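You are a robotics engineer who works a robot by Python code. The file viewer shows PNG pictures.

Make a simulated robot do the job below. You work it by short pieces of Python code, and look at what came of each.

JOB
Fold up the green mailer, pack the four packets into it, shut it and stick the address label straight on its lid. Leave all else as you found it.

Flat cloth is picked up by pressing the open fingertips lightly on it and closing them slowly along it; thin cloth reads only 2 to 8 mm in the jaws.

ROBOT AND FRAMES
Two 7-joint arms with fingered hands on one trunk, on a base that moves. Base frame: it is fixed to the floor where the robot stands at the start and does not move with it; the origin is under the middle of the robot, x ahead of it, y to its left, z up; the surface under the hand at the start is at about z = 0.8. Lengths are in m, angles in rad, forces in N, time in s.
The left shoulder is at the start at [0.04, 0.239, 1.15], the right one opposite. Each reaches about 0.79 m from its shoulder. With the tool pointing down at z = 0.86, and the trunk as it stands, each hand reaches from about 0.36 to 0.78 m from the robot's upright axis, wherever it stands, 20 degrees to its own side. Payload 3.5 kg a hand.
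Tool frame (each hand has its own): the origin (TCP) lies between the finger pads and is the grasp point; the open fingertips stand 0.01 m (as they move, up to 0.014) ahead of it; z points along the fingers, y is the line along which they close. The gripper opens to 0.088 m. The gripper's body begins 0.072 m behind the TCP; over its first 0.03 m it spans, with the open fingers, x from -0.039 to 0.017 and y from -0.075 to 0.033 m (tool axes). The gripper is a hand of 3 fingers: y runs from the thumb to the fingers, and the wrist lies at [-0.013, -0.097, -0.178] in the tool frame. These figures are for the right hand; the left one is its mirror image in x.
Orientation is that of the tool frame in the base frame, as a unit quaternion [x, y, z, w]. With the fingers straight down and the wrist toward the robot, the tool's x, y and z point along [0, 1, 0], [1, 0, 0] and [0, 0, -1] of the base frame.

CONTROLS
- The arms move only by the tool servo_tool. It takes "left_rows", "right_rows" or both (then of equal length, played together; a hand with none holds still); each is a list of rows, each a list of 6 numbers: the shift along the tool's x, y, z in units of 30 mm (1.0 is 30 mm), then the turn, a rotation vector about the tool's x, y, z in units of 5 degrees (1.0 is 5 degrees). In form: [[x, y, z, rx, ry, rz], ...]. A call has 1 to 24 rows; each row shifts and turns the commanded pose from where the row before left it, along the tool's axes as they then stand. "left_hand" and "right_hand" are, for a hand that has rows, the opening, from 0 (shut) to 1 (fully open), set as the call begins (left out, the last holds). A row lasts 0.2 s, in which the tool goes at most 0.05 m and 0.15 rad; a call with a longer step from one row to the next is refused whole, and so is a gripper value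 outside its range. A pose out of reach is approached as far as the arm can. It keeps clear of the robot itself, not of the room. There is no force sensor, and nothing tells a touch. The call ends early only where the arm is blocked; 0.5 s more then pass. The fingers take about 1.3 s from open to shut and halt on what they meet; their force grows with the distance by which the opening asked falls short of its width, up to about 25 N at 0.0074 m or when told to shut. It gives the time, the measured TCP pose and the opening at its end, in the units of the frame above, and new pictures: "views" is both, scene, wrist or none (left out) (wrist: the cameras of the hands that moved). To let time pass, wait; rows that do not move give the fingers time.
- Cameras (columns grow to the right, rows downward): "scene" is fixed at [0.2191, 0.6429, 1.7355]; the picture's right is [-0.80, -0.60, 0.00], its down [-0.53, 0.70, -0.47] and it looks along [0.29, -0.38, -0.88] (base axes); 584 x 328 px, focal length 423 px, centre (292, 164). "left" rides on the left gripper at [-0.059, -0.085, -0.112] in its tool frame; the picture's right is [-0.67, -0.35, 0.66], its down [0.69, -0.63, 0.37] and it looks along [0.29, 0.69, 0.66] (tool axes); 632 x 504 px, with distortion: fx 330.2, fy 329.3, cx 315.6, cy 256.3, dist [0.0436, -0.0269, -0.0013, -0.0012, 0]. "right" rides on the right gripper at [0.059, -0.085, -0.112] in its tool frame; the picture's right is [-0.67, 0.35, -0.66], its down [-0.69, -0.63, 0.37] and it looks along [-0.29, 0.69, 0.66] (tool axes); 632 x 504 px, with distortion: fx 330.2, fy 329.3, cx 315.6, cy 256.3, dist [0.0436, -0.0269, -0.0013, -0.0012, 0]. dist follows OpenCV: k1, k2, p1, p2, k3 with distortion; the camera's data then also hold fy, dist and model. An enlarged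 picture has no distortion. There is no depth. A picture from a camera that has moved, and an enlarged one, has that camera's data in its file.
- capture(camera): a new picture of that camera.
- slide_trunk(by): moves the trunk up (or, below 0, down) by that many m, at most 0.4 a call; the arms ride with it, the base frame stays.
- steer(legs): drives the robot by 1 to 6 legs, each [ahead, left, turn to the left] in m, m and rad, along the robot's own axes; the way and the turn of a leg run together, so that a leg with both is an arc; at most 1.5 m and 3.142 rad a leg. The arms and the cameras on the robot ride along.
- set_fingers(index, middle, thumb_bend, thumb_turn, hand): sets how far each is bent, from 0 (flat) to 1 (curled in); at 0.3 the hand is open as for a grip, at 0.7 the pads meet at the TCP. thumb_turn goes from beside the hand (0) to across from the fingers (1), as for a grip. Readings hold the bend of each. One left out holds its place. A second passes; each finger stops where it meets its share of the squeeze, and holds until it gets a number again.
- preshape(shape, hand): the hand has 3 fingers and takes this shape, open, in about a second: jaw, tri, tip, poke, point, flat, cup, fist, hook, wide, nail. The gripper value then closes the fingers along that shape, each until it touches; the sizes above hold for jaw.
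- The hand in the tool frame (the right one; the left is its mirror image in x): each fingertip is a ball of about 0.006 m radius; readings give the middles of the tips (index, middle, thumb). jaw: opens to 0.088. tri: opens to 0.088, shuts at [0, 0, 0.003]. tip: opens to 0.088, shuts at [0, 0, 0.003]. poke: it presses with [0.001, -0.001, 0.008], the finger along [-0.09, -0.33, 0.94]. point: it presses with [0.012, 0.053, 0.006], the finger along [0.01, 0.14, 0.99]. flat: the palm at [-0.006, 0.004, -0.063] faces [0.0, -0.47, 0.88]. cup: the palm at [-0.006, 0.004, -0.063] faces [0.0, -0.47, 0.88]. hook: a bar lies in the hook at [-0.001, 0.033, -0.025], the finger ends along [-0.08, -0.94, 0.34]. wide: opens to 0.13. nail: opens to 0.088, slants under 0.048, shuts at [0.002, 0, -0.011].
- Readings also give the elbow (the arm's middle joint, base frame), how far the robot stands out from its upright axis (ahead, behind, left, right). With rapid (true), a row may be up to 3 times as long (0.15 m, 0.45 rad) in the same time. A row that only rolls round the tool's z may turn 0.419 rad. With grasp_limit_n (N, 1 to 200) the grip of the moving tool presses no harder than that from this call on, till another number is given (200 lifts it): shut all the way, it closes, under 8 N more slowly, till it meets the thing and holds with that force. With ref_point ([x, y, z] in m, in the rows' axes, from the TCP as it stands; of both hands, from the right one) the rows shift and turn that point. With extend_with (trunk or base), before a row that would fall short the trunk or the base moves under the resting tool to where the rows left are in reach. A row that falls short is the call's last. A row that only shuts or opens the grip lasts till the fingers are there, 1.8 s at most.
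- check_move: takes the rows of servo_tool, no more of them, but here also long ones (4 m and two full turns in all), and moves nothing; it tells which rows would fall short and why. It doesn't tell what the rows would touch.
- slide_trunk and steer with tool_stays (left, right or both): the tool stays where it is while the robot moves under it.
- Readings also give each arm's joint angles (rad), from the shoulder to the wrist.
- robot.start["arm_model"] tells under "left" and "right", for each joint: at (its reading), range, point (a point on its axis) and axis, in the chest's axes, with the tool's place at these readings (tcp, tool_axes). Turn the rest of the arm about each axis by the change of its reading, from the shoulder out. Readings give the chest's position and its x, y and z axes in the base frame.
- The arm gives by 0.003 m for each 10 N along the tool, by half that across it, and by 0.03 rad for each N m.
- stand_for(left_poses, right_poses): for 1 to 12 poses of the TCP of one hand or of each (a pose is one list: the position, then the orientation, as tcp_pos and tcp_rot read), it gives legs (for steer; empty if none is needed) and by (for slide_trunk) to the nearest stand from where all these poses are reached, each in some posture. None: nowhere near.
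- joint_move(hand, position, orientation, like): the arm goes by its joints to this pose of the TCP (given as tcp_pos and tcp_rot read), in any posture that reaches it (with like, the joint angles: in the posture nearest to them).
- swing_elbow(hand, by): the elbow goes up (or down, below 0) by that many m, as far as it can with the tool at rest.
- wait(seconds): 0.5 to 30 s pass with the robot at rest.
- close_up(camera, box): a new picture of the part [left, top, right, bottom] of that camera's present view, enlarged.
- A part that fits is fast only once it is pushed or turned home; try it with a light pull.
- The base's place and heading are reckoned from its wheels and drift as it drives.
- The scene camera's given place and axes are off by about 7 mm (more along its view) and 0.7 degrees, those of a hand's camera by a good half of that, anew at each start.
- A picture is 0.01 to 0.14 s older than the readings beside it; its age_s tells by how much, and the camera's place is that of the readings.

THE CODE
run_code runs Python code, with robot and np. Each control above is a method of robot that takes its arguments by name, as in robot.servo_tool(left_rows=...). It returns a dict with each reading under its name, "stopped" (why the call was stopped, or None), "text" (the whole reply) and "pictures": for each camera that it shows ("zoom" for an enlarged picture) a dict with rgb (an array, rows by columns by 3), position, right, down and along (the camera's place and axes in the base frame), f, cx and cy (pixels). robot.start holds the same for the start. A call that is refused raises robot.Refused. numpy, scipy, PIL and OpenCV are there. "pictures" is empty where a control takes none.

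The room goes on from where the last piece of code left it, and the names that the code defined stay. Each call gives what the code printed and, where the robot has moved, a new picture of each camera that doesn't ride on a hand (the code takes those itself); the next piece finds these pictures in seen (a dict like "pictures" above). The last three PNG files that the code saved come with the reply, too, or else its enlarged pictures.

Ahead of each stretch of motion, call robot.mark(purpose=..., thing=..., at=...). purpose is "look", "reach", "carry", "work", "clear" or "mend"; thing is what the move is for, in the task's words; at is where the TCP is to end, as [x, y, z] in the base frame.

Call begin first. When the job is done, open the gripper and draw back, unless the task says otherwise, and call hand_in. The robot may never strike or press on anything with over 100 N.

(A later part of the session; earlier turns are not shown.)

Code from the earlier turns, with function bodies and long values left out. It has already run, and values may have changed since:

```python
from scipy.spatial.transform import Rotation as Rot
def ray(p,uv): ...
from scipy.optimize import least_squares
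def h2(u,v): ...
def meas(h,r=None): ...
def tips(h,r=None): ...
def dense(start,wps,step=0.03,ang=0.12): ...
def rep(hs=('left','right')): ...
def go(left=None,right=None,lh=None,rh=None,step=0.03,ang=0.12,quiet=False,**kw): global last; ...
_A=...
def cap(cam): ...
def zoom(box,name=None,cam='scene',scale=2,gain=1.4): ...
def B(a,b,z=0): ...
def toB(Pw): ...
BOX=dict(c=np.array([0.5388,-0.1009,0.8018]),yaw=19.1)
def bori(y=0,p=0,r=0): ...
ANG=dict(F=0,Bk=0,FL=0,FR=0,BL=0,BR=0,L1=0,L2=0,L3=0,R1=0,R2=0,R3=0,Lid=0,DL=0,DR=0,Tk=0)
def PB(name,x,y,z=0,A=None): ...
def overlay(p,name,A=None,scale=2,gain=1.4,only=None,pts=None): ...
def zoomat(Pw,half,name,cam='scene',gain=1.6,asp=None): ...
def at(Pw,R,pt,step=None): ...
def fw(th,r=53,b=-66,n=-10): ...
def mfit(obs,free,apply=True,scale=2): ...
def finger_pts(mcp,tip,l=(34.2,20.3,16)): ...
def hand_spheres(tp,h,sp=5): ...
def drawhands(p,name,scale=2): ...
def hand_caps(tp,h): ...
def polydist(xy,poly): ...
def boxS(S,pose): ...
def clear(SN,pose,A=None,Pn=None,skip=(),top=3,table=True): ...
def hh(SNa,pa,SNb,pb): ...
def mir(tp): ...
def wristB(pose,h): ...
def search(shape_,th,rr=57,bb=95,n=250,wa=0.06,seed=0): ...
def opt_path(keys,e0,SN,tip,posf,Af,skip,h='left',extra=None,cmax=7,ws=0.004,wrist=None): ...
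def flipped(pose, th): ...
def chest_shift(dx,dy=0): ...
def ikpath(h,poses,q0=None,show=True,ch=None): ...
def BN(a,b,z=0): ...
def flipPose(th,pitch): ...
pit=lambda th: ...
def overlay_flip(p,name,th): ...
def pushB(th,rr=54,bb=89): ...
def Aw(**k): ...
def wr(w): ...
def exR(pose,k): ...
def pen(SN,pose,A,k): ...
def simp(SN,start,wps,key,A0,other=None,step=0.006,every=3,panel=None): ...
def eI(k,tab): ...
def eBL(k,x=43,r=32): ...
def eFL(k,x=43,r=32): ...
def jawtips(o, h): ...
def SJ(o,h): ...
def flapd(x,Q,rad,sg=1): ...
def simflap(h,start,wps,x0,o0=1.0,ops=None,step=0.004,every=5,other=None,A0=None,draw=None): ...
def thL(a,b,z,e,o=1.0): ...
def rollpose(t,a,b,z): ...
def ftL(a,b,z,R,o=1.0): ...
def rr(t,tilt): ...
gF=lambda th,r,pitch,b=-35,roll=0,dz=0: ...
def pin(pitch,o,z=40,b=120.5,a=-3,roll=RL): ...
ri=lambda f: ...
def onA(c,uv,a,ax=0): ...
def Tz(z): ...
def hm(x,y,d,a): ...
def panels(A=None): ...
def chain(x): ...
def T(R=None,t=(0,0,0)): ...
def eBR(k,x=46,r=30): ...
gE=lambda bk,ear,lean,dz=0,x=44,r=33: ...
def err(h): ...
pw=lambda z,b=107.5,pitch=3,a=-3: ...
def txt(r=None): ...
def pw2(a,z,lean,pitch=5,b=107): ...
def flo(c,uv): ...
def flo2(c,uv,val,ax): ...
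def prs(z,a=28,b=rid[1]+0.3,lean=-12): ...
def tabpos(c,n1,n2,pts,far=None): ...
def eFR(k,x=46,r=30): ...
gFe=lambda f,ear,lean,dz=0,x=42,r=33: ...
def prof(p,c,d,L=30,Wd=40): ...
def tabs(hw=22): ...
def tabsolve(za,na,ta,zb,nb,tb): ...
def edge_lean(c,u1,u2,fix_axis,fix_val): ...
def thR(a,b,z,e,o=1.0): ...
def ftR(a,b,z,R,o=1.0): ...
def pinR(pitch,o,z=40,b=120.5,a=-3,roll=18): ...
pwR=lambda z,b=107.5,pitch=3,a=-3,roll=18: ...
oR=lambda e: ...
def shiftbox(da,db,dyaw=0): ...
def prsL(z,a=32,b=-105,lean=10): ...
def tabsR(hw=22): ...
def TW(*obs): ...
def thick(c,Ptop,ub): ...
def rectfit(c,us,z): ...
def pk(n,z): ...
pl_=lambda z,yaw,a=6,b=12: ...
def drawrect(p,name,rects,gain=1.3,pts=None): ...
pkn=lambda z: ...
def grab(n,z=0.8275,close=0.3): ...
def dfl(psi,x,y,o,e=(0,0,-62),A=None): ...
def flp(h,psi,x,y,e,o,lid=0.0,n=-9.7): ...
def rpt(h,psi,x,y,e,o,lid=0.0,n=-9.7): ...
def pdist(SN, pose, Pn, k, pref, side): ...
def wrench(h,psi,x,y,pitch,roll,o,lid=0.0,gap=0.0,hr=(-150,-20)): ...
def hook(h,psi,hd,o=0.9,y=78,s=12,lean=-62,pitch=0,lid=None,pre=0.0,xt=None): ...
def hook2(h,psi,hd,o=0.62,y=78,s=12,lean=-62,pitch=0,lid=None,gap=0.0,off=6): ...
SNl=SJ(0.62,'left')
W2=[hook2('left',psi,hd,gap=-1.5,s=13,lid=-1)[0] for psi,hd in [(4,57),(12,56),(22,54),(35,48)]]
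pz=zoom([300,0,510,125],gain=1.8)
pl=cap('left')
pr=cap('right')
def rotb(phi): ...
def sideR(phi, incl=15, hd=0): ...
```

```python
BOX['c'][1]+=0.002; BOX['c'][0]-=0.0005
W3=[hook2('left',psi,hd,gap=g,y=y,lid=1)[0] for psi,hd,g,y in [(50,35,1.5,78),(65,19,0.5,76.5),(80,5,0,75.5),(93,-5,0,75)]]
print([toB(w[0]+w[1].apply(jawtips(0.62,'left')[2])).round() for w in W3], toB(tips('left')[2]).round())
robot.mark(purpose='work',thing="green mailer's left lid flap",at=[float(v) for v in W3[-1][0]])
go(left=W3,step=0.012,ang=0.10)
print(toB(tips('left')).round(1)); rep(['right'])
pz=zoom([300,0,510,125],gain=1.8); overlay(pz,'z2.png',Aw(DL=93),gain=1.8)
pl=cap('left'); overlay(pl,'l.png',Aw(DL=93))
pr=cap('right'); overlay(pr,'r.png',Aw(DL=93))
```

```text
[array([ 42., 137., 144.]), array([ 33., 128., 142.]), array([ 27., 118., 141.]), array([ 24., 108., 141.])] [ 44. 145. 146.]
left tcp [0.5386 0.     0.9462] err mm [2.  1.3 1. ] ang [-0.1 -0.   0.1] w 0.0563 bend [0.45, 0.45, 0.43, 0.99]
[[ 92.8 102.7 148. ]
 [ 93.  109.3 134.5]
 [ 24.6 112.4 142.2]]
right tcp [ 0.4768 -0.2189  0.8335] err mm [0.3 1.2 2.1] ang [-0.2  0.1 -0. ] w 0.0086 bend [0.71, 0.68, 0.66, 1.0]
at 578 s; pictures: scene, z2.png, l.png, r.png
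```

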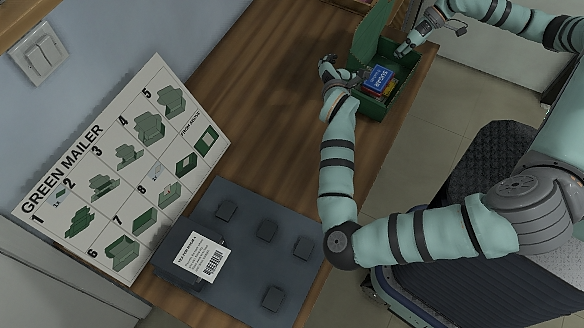

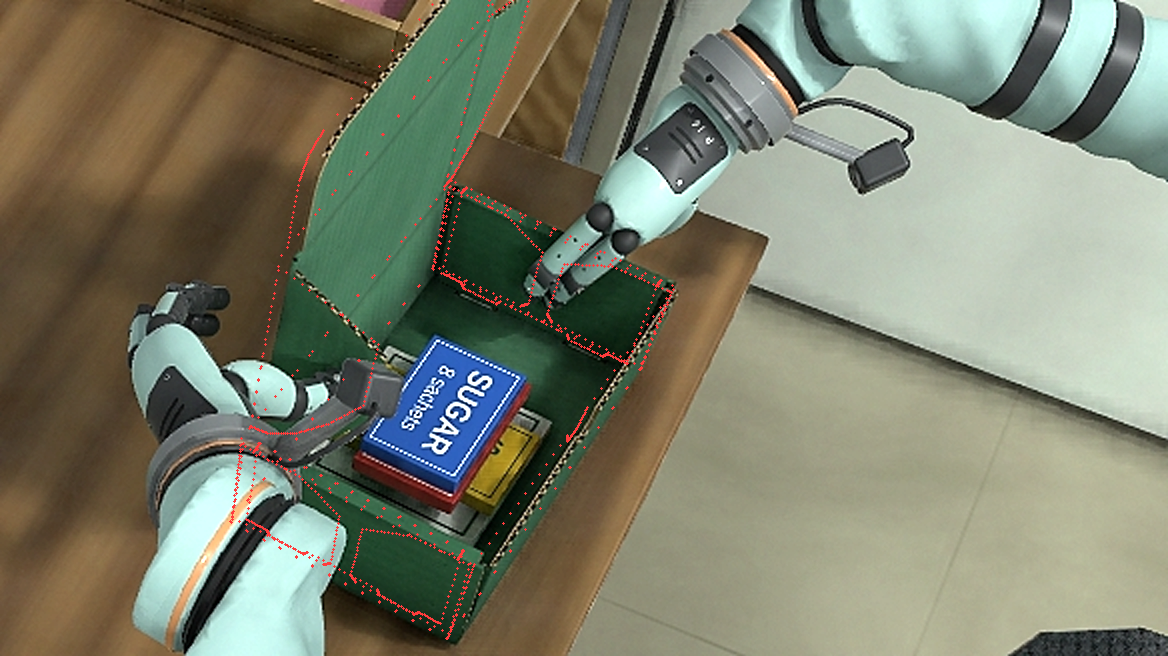

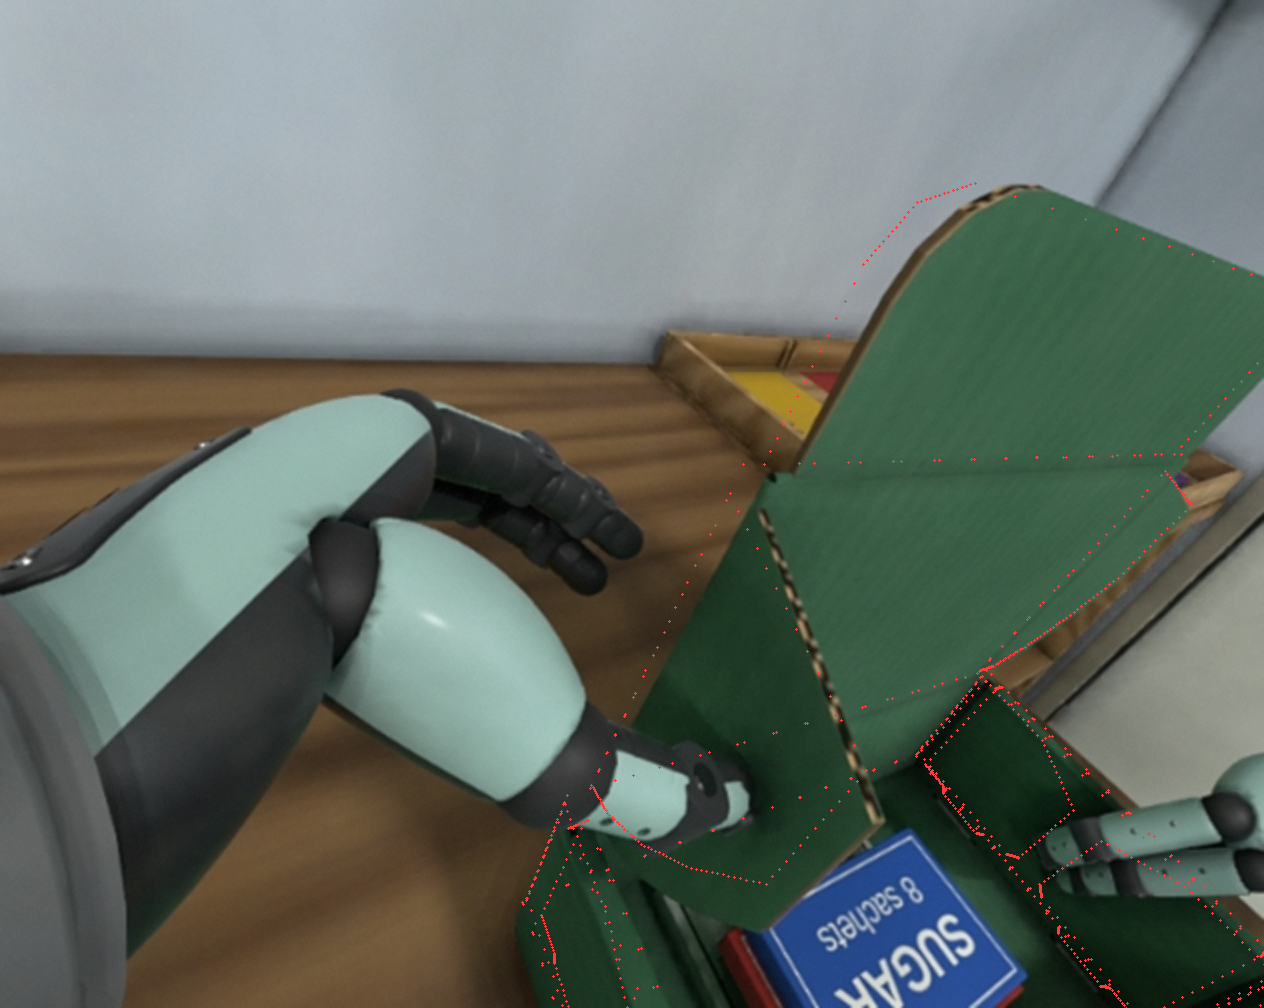

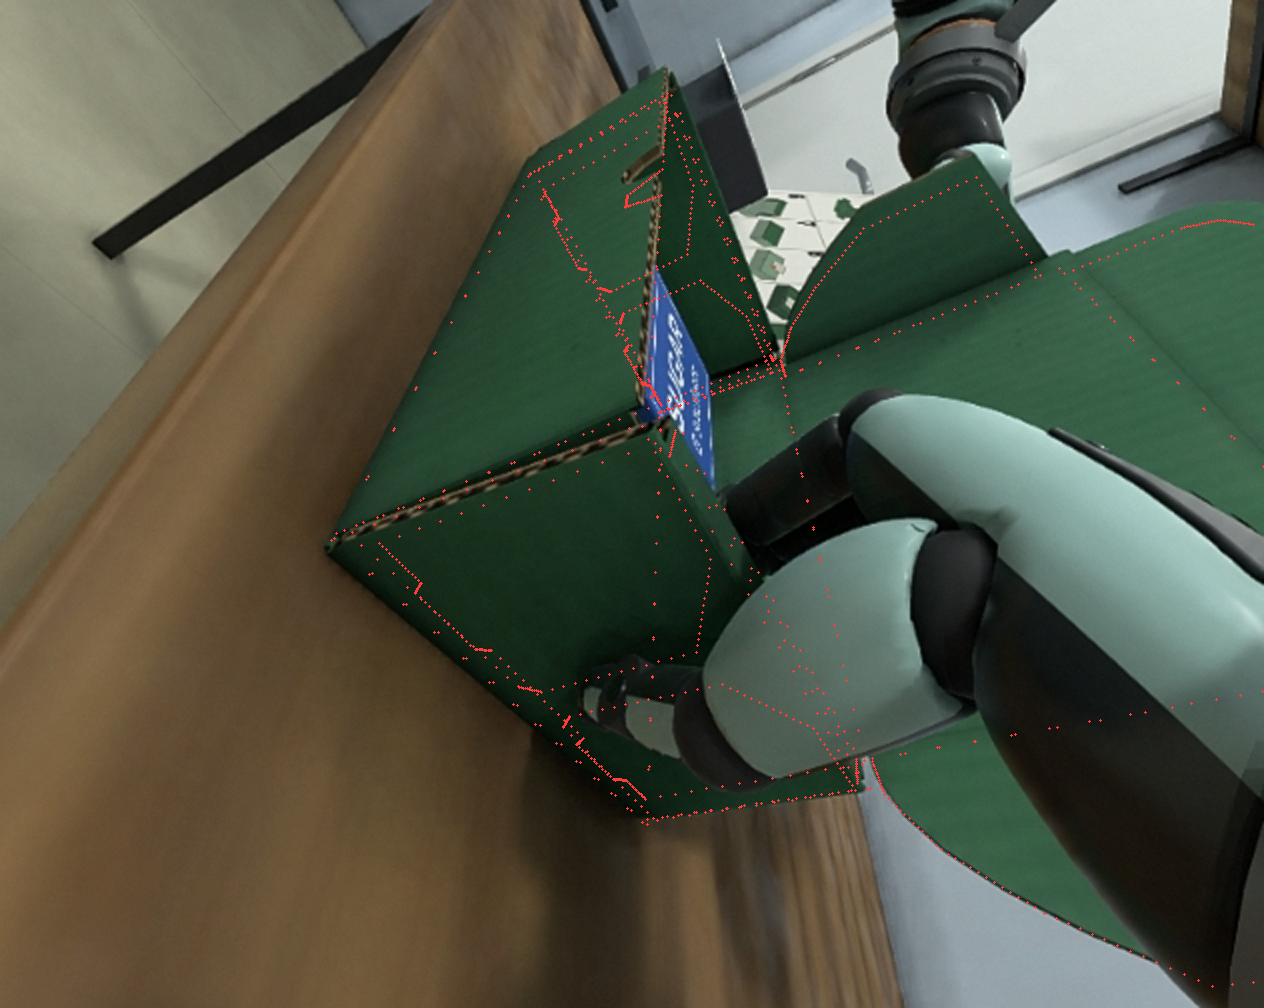

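```python
def mfit2(obs,free,apply=False):
    # like mfit, with roll (about the box's right/left bottom edge) and pitch
    box0=dict(c=BOX['c'].copy(),yaw=BOX['yaw']); A0=dict(ANG)
    def mk(d):
        Pn=panels({k:A0[k]+d.get(k,0) for k in A0}); ro=d.get('roll',0); pi=d.get('pitch',0)
        piv=np.array([66*np.sign(pi),-110*np.sign(ro),-2.7]); Rr=Rot.from_euler('xy',[ro,pi],degrees=True)
        def W(k,q):
            q=list(q)+[0]*(3-len(q)); Q=(Pn[k][0]@np.r_[q,1])[:3]; Q=(Rr.apply(Q-piv)+piv)/1000
            return box0['c']+np.array([d.get('x',0),d.get('y',0),d.get('z',0)])/1000+Rot.from_euler('z',box0['yaw']+d.get('yaw',0),degrees=True).apply(Q)
        return W
    def res(x):
        W=mk(dict(zip(free,x))); r=[]
        for p,k,xyz,uv in obs:
            dr=ray(p,h2(*uv))[0]
            if np.ndim(xyz)==2:
                P1,P2=W(k,xyz[0]),W(k,xyz[1]); n=np.cross(dr,P2-P1); r+=[1000*(P1-p['position'])@n/np.linalg.norm(n)]
            else: r+=list(1000*np.cross(W(k,xyz)-p['position'],dr))
        return np.r_[r,x*0.002]
    s=least_squares(res,np.full(len(free),0.1),loss='soft_l1'); d=dict(zip(free,s.x))
    print({k:round(float(A0.get(k,0)+v),1) for k,v in d.items()},'res mm',np.abs(s.fun).max().round(1))
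    if apply:
        BOX['c']=box0['c']+np.array([d.get('x',0),d.get('y',0),0])/1000; BOX['yaw']=float(box0['yaw']+d.get('yaw',0))
        for k in ANG: ANG[k]=float(A0[k]+d.get(k,0))
    return mk(d)
ANG['DL']=90
Wf=mfit2([(pl,'DL',(55,-97,-2.7),(872,826)),(pl,'DL',(55,-53.6,-2.7),(768,921)),(pl,'DL',(0,-116,-2.7),(757,512)),(pl,'Lid',(123.5,100.5,-1),(772,478)),
 (pr,'DL',(55,-97,0),(972,153)),(pr,'Lid',(123.5,100.5,0),(1069,251)),(pr,'F',(63.7,-108.3,-1.3),(668,70)),
 (pz,'Lid',(123.5,100.5,-1.3),(296,256)),(pz,'F',(63.7,108.3,-1.3),(673,291)),(pz,'L1',(0,65,-1.35),(455,645)),(pz,'F',(63.7,-108.3,-1.3),(488,565)),(pz,'base',(47.1,-102.3),(457,291))],['x','y','yaw','roll','Lid','DL'],apply=True)
o_=Wf('DL',(0,0,0)); Mx=np.array([Wf('DL',v)-o_ for v in np.eye(3)])*1000
print('thumb in flap',(Mx@(tips('left')[2]-o_)*1000).round(1),BOX)
```

```text
{'x': -3.3, 'y': 1.1, 'yaw': 1.0, 'roll': 0.8, 'Lid': 4.2, 'DL': 88.7} res mm 2.2
thumb in flap [ 34.3 -75.1 -11.6] {'c': array([ 0.4794, -0.1118,  0.8018]), 'yaw': 3.2169512734100967}
at 578 s; pictures: none, as the robot has not moved
```

```python
WT=[thL(28,138,144,(-2,0,-63),0.5)[:2]+(0.014,),thL(34,152,165,(0,0,-66),0.5)[:2],(B(65,140,205),sideR(0,19)),(B(67,112,229),sideR(0,15))]
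A=Aw(DL=52,Lid=1)
print([clear(SJ(0.5,'left'),p,A,top=1)[0] for p in dense(WT[0][:2],[w[:2] for w in WT[1:]],0.012,0.08)])
robot.mark(purpose='reach',thing="green mailer's tuck flap",at=[float(v) for v in WT[-1][0]])
go(left=WT,lh=0.5*88/130,step=0.025)
print(toB(tips('left')).round(1))
pz=zoom([300,0,510,125],gain=1.8); overlay(pz,'z2.png',A,gain=1.8)
pl=cap('left'); overlay(pl,'l.png',A)
pr=cap('right'); overlay(pr,'r.png',A)
```

```text
[(-0.2, 'th2', 'DL'), (4.8, 'th2', 'DL'), (10.0, 'th2', 'DL'), (10.5, 'th2', 'DL'), (14.8, 'th2', 'DL'), (21.1, 'th2', 'DL'), (28.3, 'th2', 'DL'), (32.2, 'th2', 'DL'), (27.2, 'idx3', 'Tk'), (22.9, 'idx3', 'Tk'), (19.8, 'idx3', 'Tk')]
left tcp [0.541  0.0041 1.0323] err mm [1.  0.3 1.5] ang [ 0.2 -0.2 -0.1] w 0.044 bend [0.5, 0.5, 0.5, 1.0]
[[ 95.7 107.9 234.7]
 [ 95.2 111.6 221.5]
 [ 39.5 110.4 229.6]]
at 580 s; pictures: scene, z2.png, l.png, r.png
```

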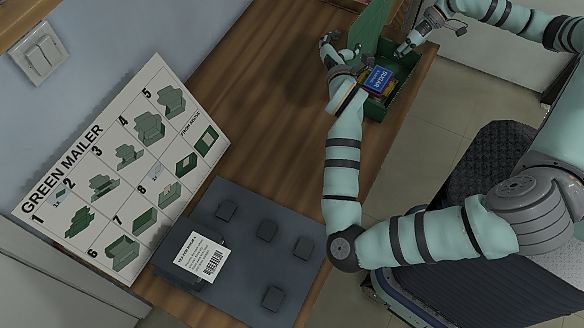

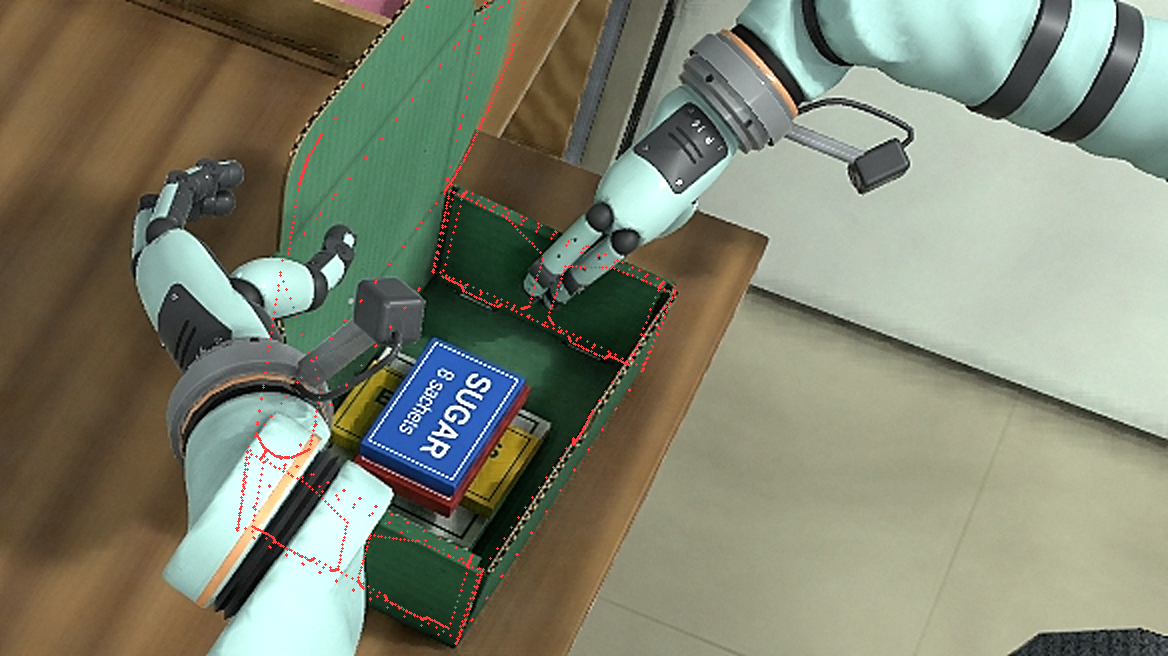

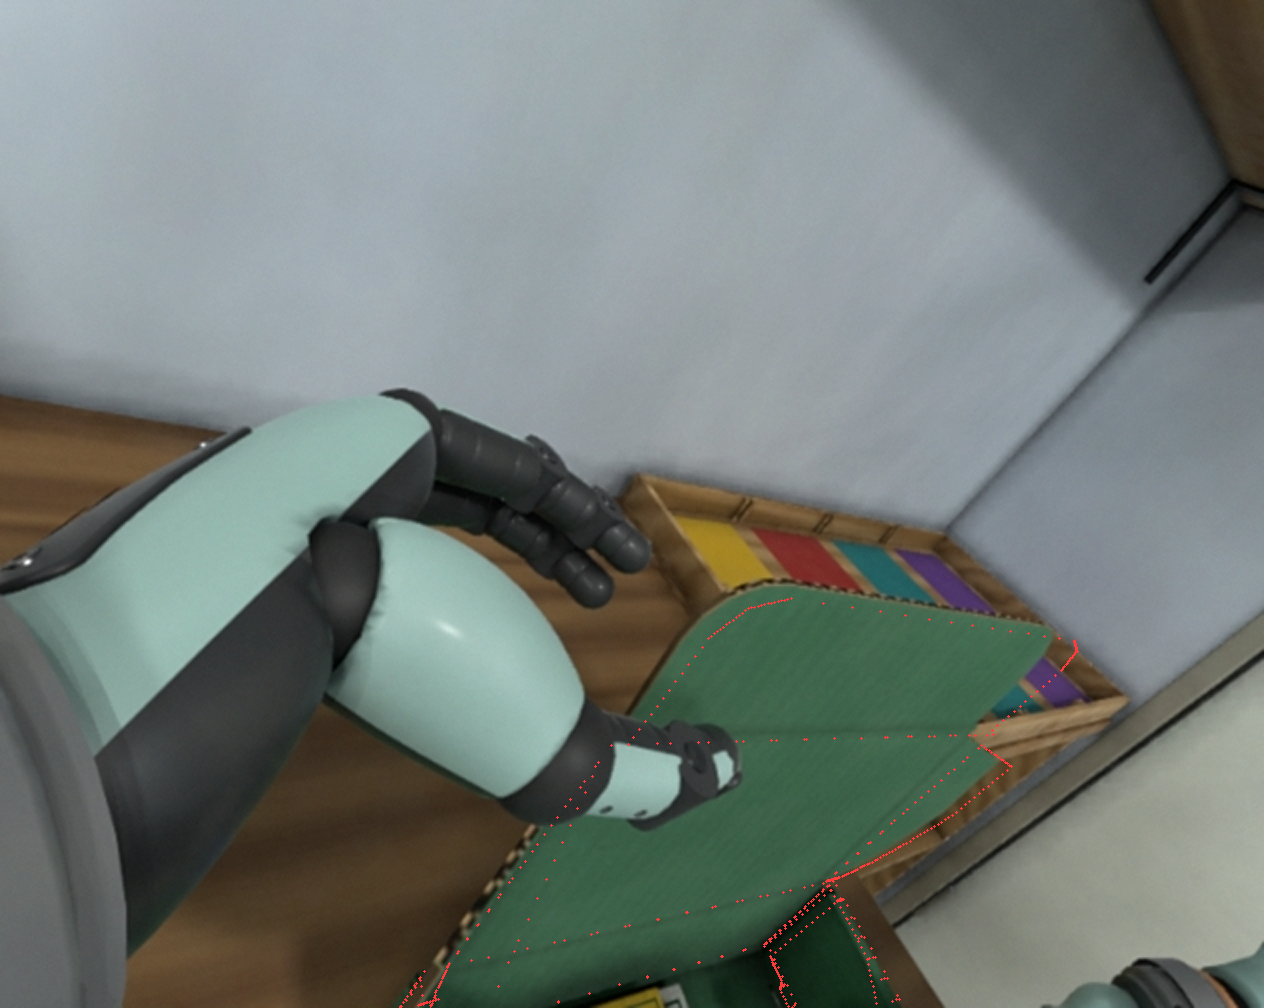

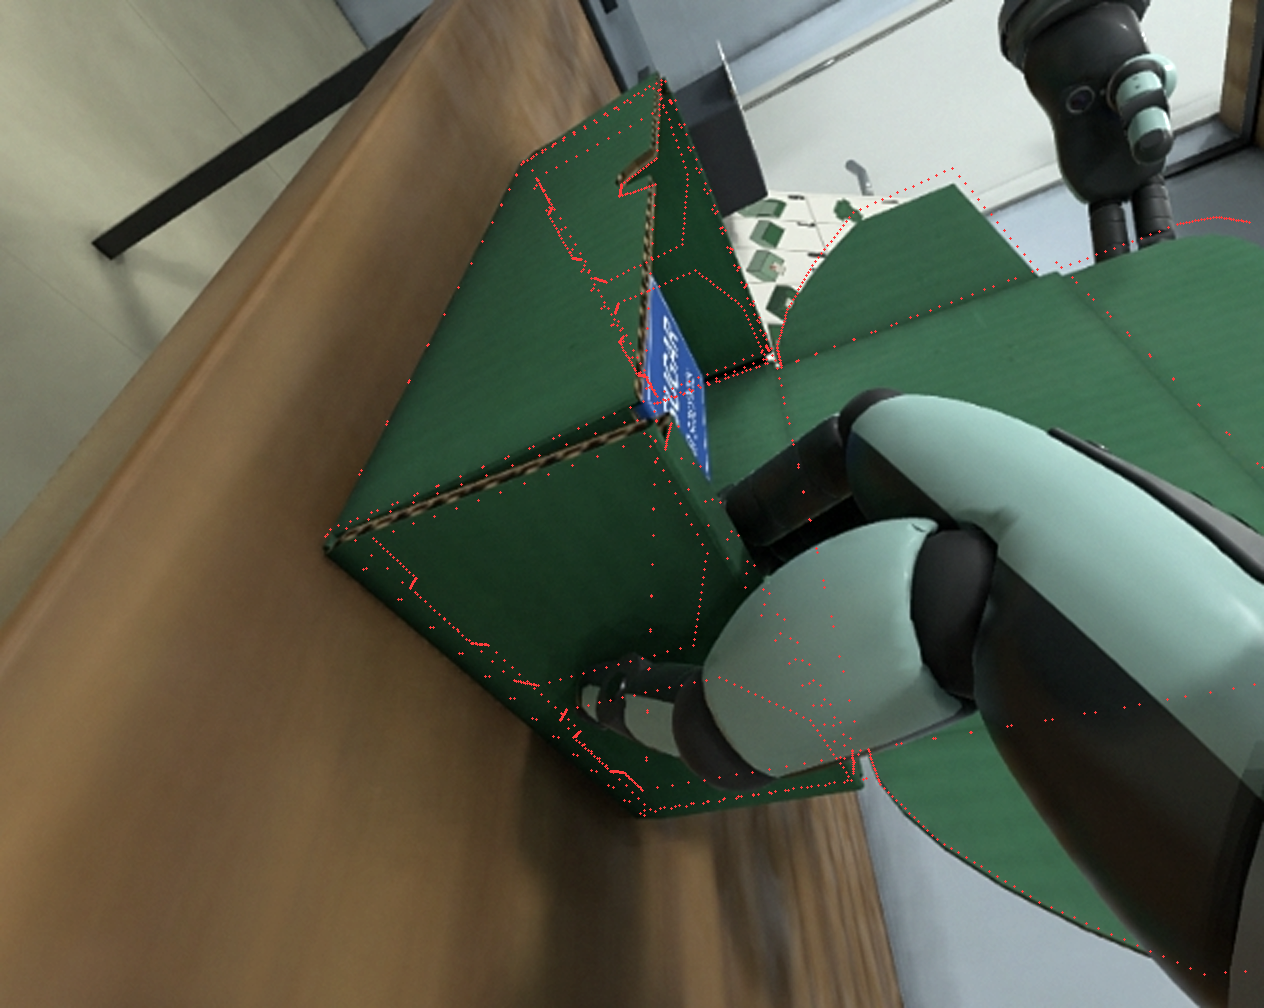

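```python
ANG['DL']=48; ANG['Lid']=0
Wf=mfit2([(pl,'DL',(55,-97,-1.3),(441,962)),(pl,'DR',(55,97,0),(997,763)),(pl,'Tk',((10,0,0),(10,1,0))[:0] or (0,-95,0),(972,737)),
 (pr,'DL',(55,-97,0),(954,184)),(pr,'Lid',(123.5,100.5,0),(1057,273)),(pr,'F',(63.7,-108.3,-1.3),(660,76)),
 (pz,'F',(63.7,108.3,-1.3),(672,291)),(pz,'L1',(0,65,-1.35),(456,646)),(pz,'F',(63.7,-108.3,-1.3),(485,571)),(pz,'base',(47.1,-102.3),(456,292))],['x','y','yaw','Lid','DL'],apply=True)
overlay(pl,'l.png'); overlay(pz,'z2.png',gain=1.8); print(BOX)
def tkp(phi,roll,r=42,b=77,incl=12,lid=None,dn=0):
    A=Aw(Tk=phi,Lid=ANG['Lid'] if lid is None else lid); q=PB('Tk',r,b,-1.35+dn,A); R=sideR(roll,incl)
    return at(B(*q),R,np.array([0,0,0.003]))[:2],A
for phi,roll in [(0,0),(4,20),(12,35),(25,48),(45,62),(65,76),(88,90)]:
    w,A=tkp(phi,roll); print(phi,roll,toB(w[0]).round(),clear(SJ(0.03,'left'),w,A,skip=[('th2','Tk'),('idx3','Tk'),('mid3','Tk')],top=3))
```

```text
{'x': 0.1, 'y': 0.6, 'yaw': 0.1, 'Lid': -1.1, 'DL': 42.3} res mm 4.7
{'c': array([ 0.4795, -0.1111,  0.8018]), 'yaw': 3.309915086556972}
0 0 [ 76.  80. 231.] [(6.0, 'th1', 'Tk'), (28.0, 'mid3', 'Lid'), (41.0, 'mid2', 'DL')]
4 20 [ 73.  80. 231.] [(4.9, 'th1', 'Tk'), (31.0, 'mid3', 'Lid'), (40.8, 'th1', 'DL')]
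12 35 [ 67.  80. 231.] [(3.7, 'th1', 'Tk'), (31.5, 'th1', 'Lid'), (38.2, 'th1', 'DL')]
25 48 [ 58.  80. 229.] [(2.9, 'th1', 'Tk'), (31.0, 'th1', 'Lid'), (36.8, 'th1', 'DL')]
45 62 [ 45.  80. 221.] [(2.5, 'th1', 'Tk'), (31.6, 'mid3', 'Lid'), (31.6, 'thb', 'DL')]
65 76 [ 36.  80. 210.] [(2.2, 'th1', 'Tk'), (20.3, 'thb', 'DL'), (30.4, 'mid3', 'Lid')]
88 90 [ 31.  80. 194.] [(2.1, 'th1', 'Tk'), (4.8, 'thb', 'DL'), (28.8, 'mid3', 'Lid')]
at 580 s; pictures: l.png, z2.png
```

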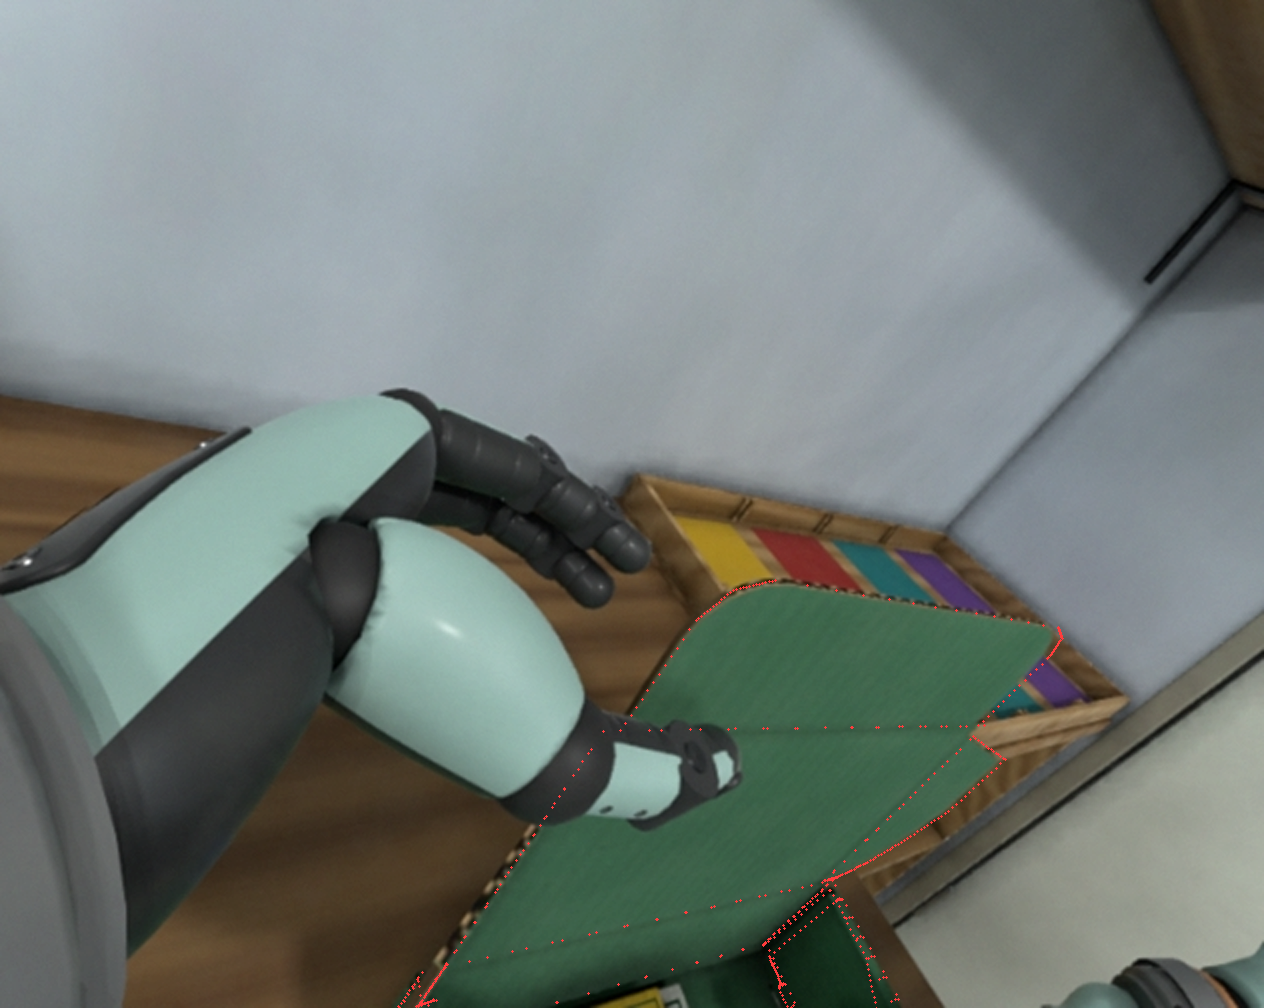

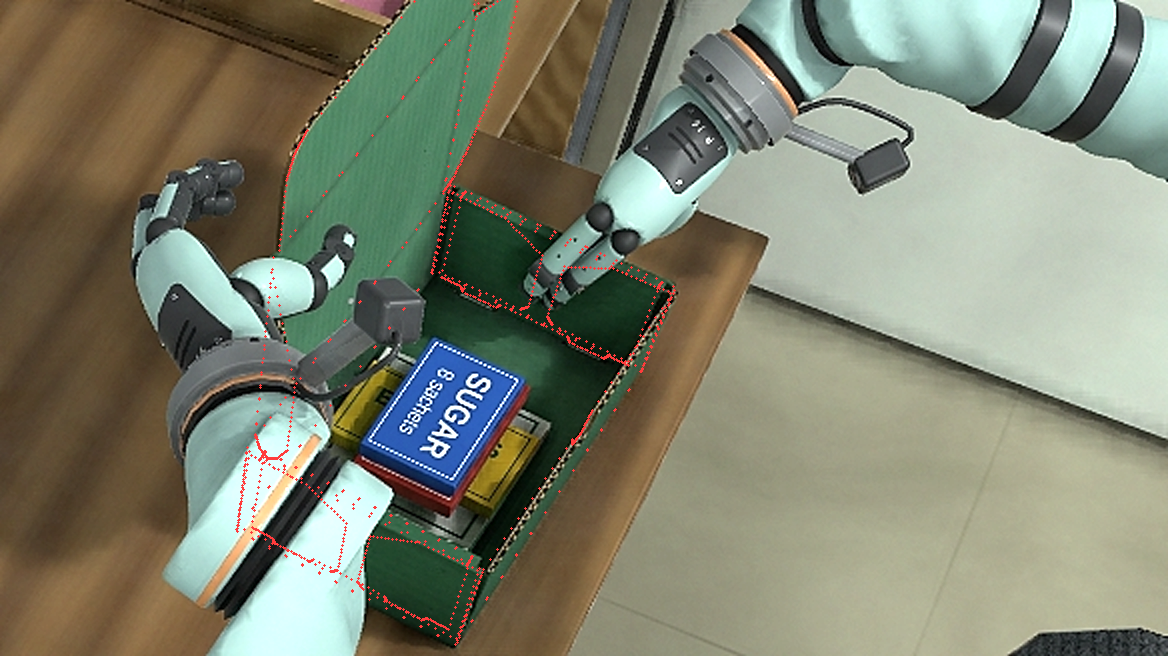

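```python
w0=tkp(0,6,r=41)[0]
robot.mark(purpose='reach',thing="green mailer's tuck flap",at=[float(v) for v in w0[0]])
go(left=[(B(73,96,230),sideR(3,13)),w0],lh=0.3*88/130,step=0.016,quiet=True)
go(left=[w0],lh=0.0,grasp_limit_n=25)
print(toB(tips('left')).round(1))
WK=[tkp(p,r_,r=41)[0] for p,r_ in [(4,22),(12,35),(25,48),(45,62)]]
robot.mark(purpose='work',thing="green mailer's tuck flap",at=[float(v) for v in WK[-1][0]])
go(left=WK,step=0.007,ang=0.10)
print(toB(tips('left')).round(1)); rep(['right'])
A=Aw(Tk=45)
pz=zoom([300,0,510,125],gain=1.8); overlay(pz,'z2.png',A,gain=1.8)
pl=cap('left'); overlay(pl,'l.png',A)
pr=cap('right'); overlay(pr,'r.png',A)
```

```text
left tcp [ 0.5518 -0.028   1.0321] err mm [ 1.2 -1.  -0.1] ang [0.1 0.  0.2] w 0.0009 bend [0.7, 0.71, 0.69, 1.0]
[[ 80.8  74.8 235.7]
 [ 81.2  78.5 222.2]
 [ 71.5  76.9 230.8]]
left tcp [ 0.5201 -0.0287  1.0265] err mm [-0.7 -0.   4.1] ang [-0.3  0.2  0.6] w 0.0 bend [0.66, 0.73, 0.71, 0.99]
[[ 44.3  73.9 231.8]
 [ 51.2  81.8 220.3]
 [ 39.3  78.8 224.7]]
right tcp [ 0.4767 -0.2185  0.8337] err mm [0.2 1.6 2.3] ang [-0.2 -0.1  0.1] w 0.0076 bend [0.7, 0.67, 0.66, 1.0]
at 586 s; pictures: scene, z2.png, l.png, r.png
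```

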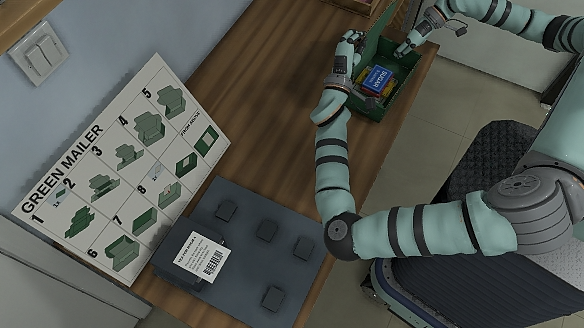

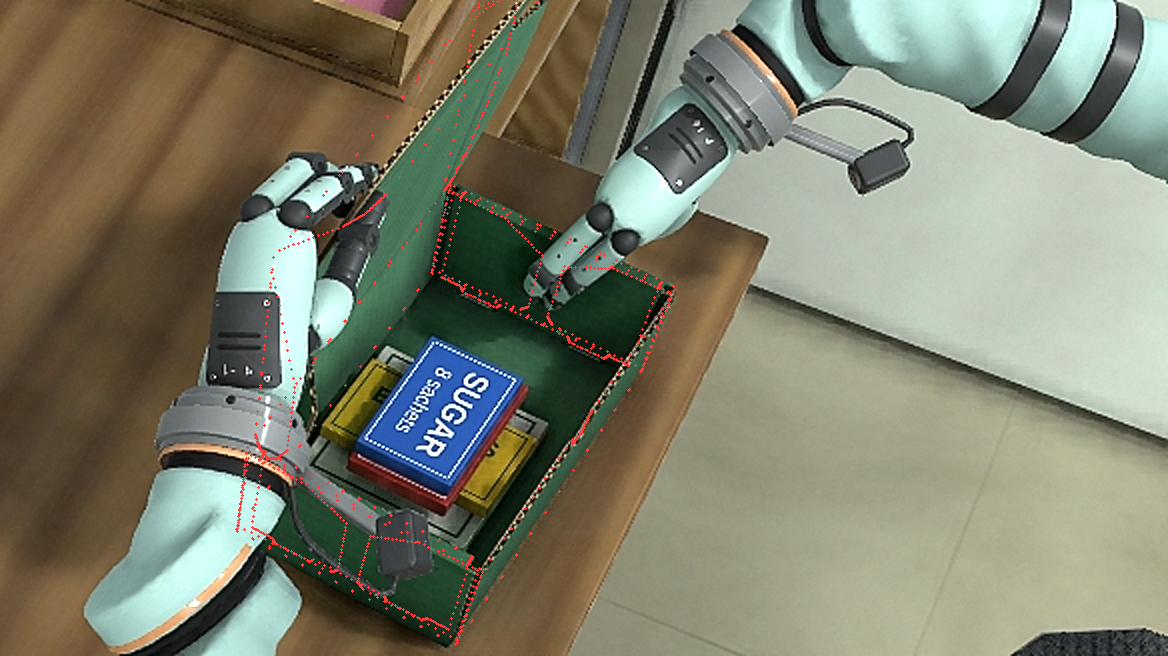

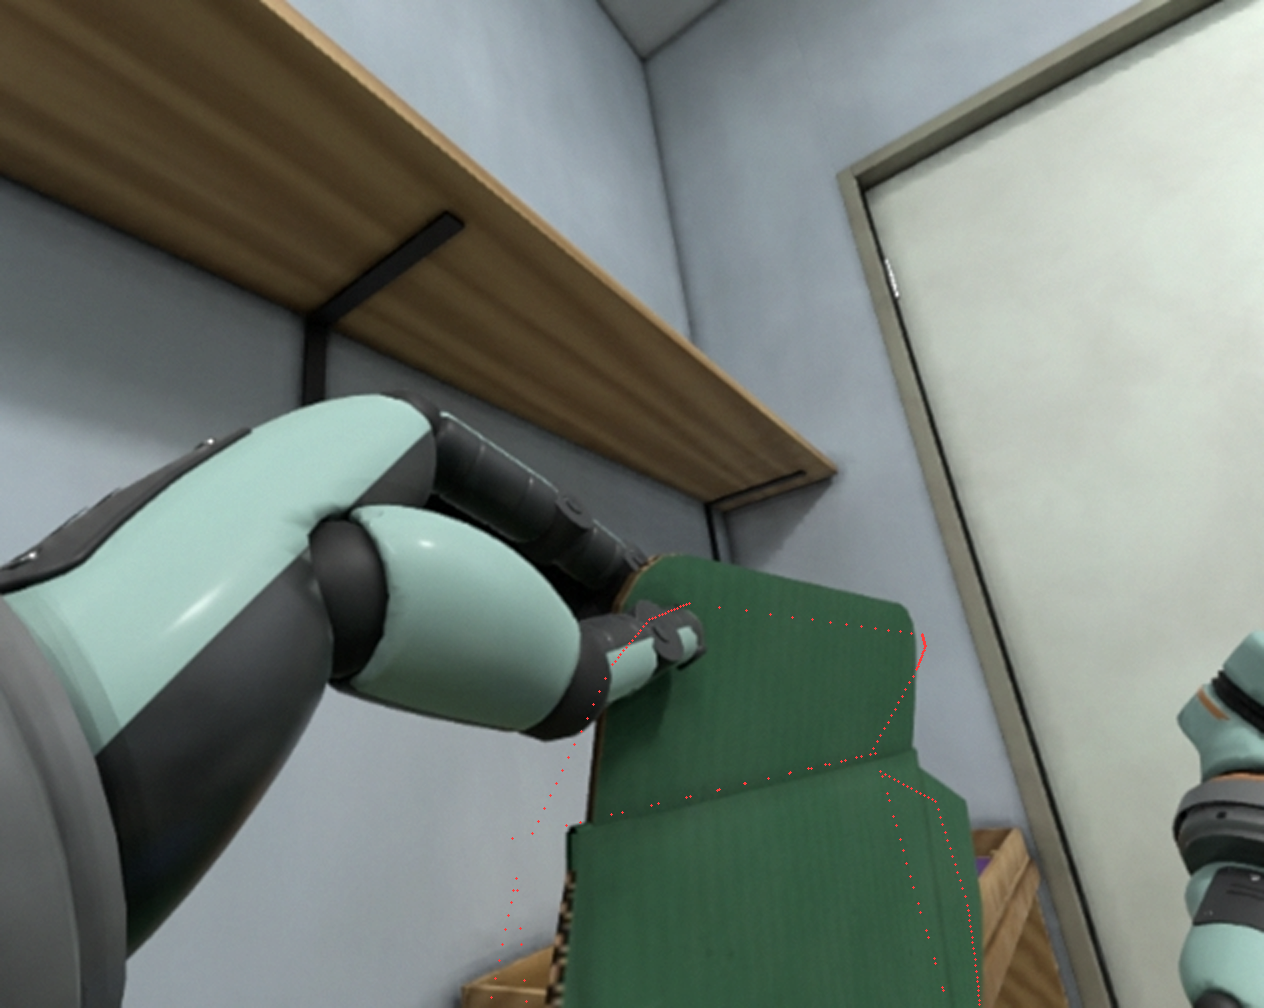

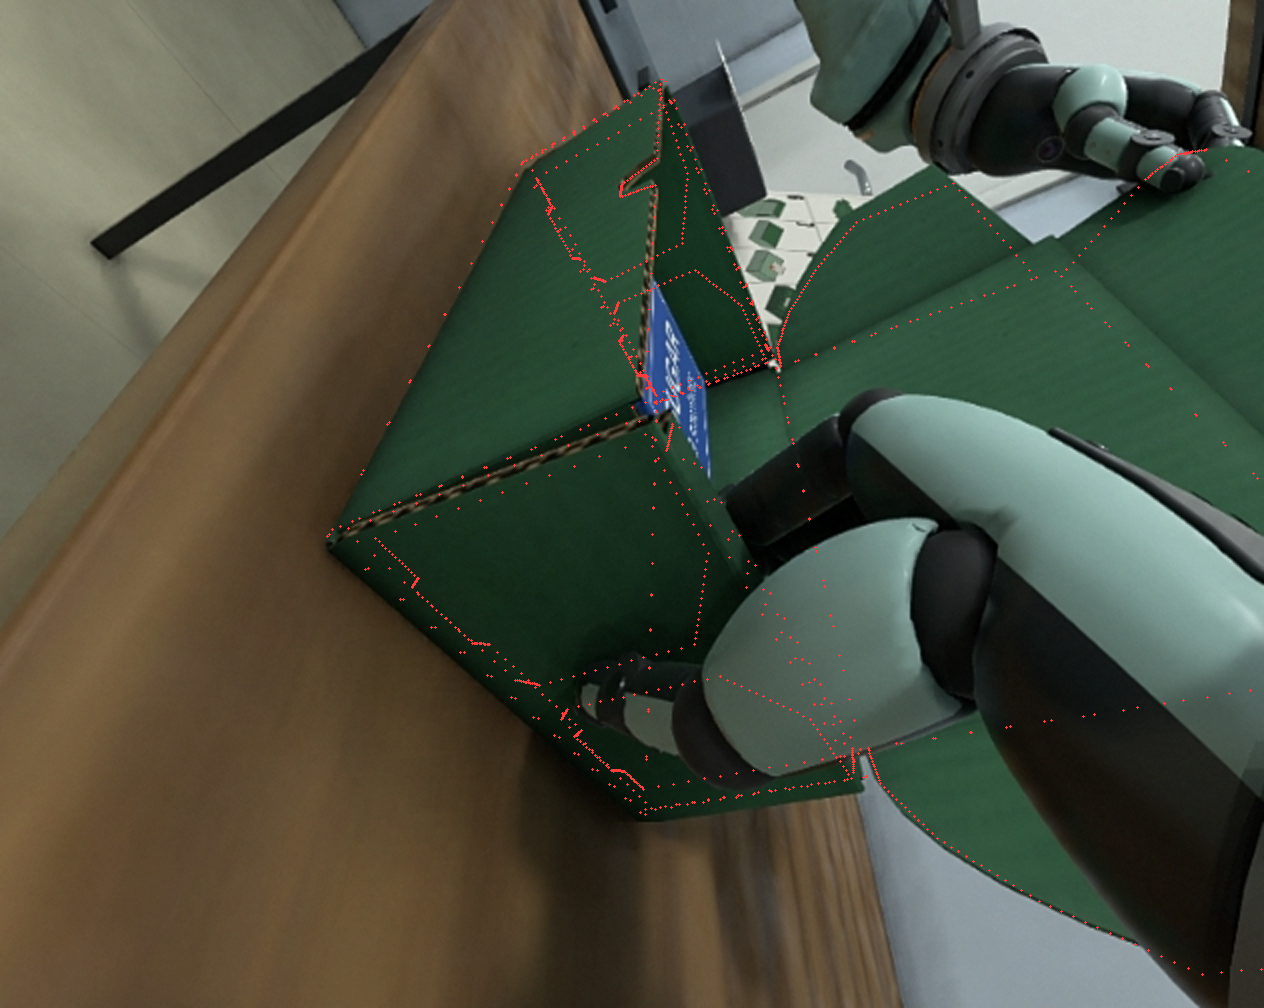

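```python
ANG['Tk']=15; ANG['Lid']=8
Wf=mfit2([(pl,'Lid',(123.5,100.5,0),(574,828)),(pl,'Lid',(123.5,-100.5,0),(916,748)),(pl,'DR',(55,97,0),(965,801)),(pl,'Tk',((58,-70,0),(58,70,0)),(720,562)),(pl,'Tk',((58,-70,0),(58,70,0)),(880,599)),
 (pl,'Tk',((0,95,0),(40,95,0)),(596,760)),
 (pr,'DL',(55,-97,0),(936,165)),(pr,'Lid',(123.5,100.5,0),(1053,236)),(pr,'F',(63.7,-108.3,-1.3),(663,83)),
 (pz,'F',(63.7,108.3,-1.3),(672,292)),(pz,'L1',(0,65,-1.35),(452,644)),(pz,'F',(63.7,-108.3,-1.3),(481,569)),(pz,'base',(47.1,-102.3),(458,291)),(pz,'Tk',((58,-70,-1.3),(58,70,-1.3)),(450,85))],['x','y','yaw','Lid','DL','Tk'],apply=True)
overlay(pl,'l.png'); overlay(pz,'z2.png',gain=1.8); print(BOX)
M=panels()['Tk'][0]; print(((toB(tips('left'))-M[:3,3])@M[:3,:3]).round(1))
zoomat(tips('left')[2],110,'z1.png','left',gain=1.5)
```

```text
{'x': 1.2, 'y': -0.4, 'yaw': -0.3, 'Lid': 7.4, 'DL': 40.1, 'Tk': 13.7} res mm 1.5
{'c': array([ 0.4807, -0.1115,  0.8018]), 'yaw': 3.0320749264504863}
[[44.9 74.5 -3.6]
 [31.7 82.5 -6.1]
 [39.9 79.4  3.5]]
at 586 s; pictures: l.png, z2.png, z1.png
```

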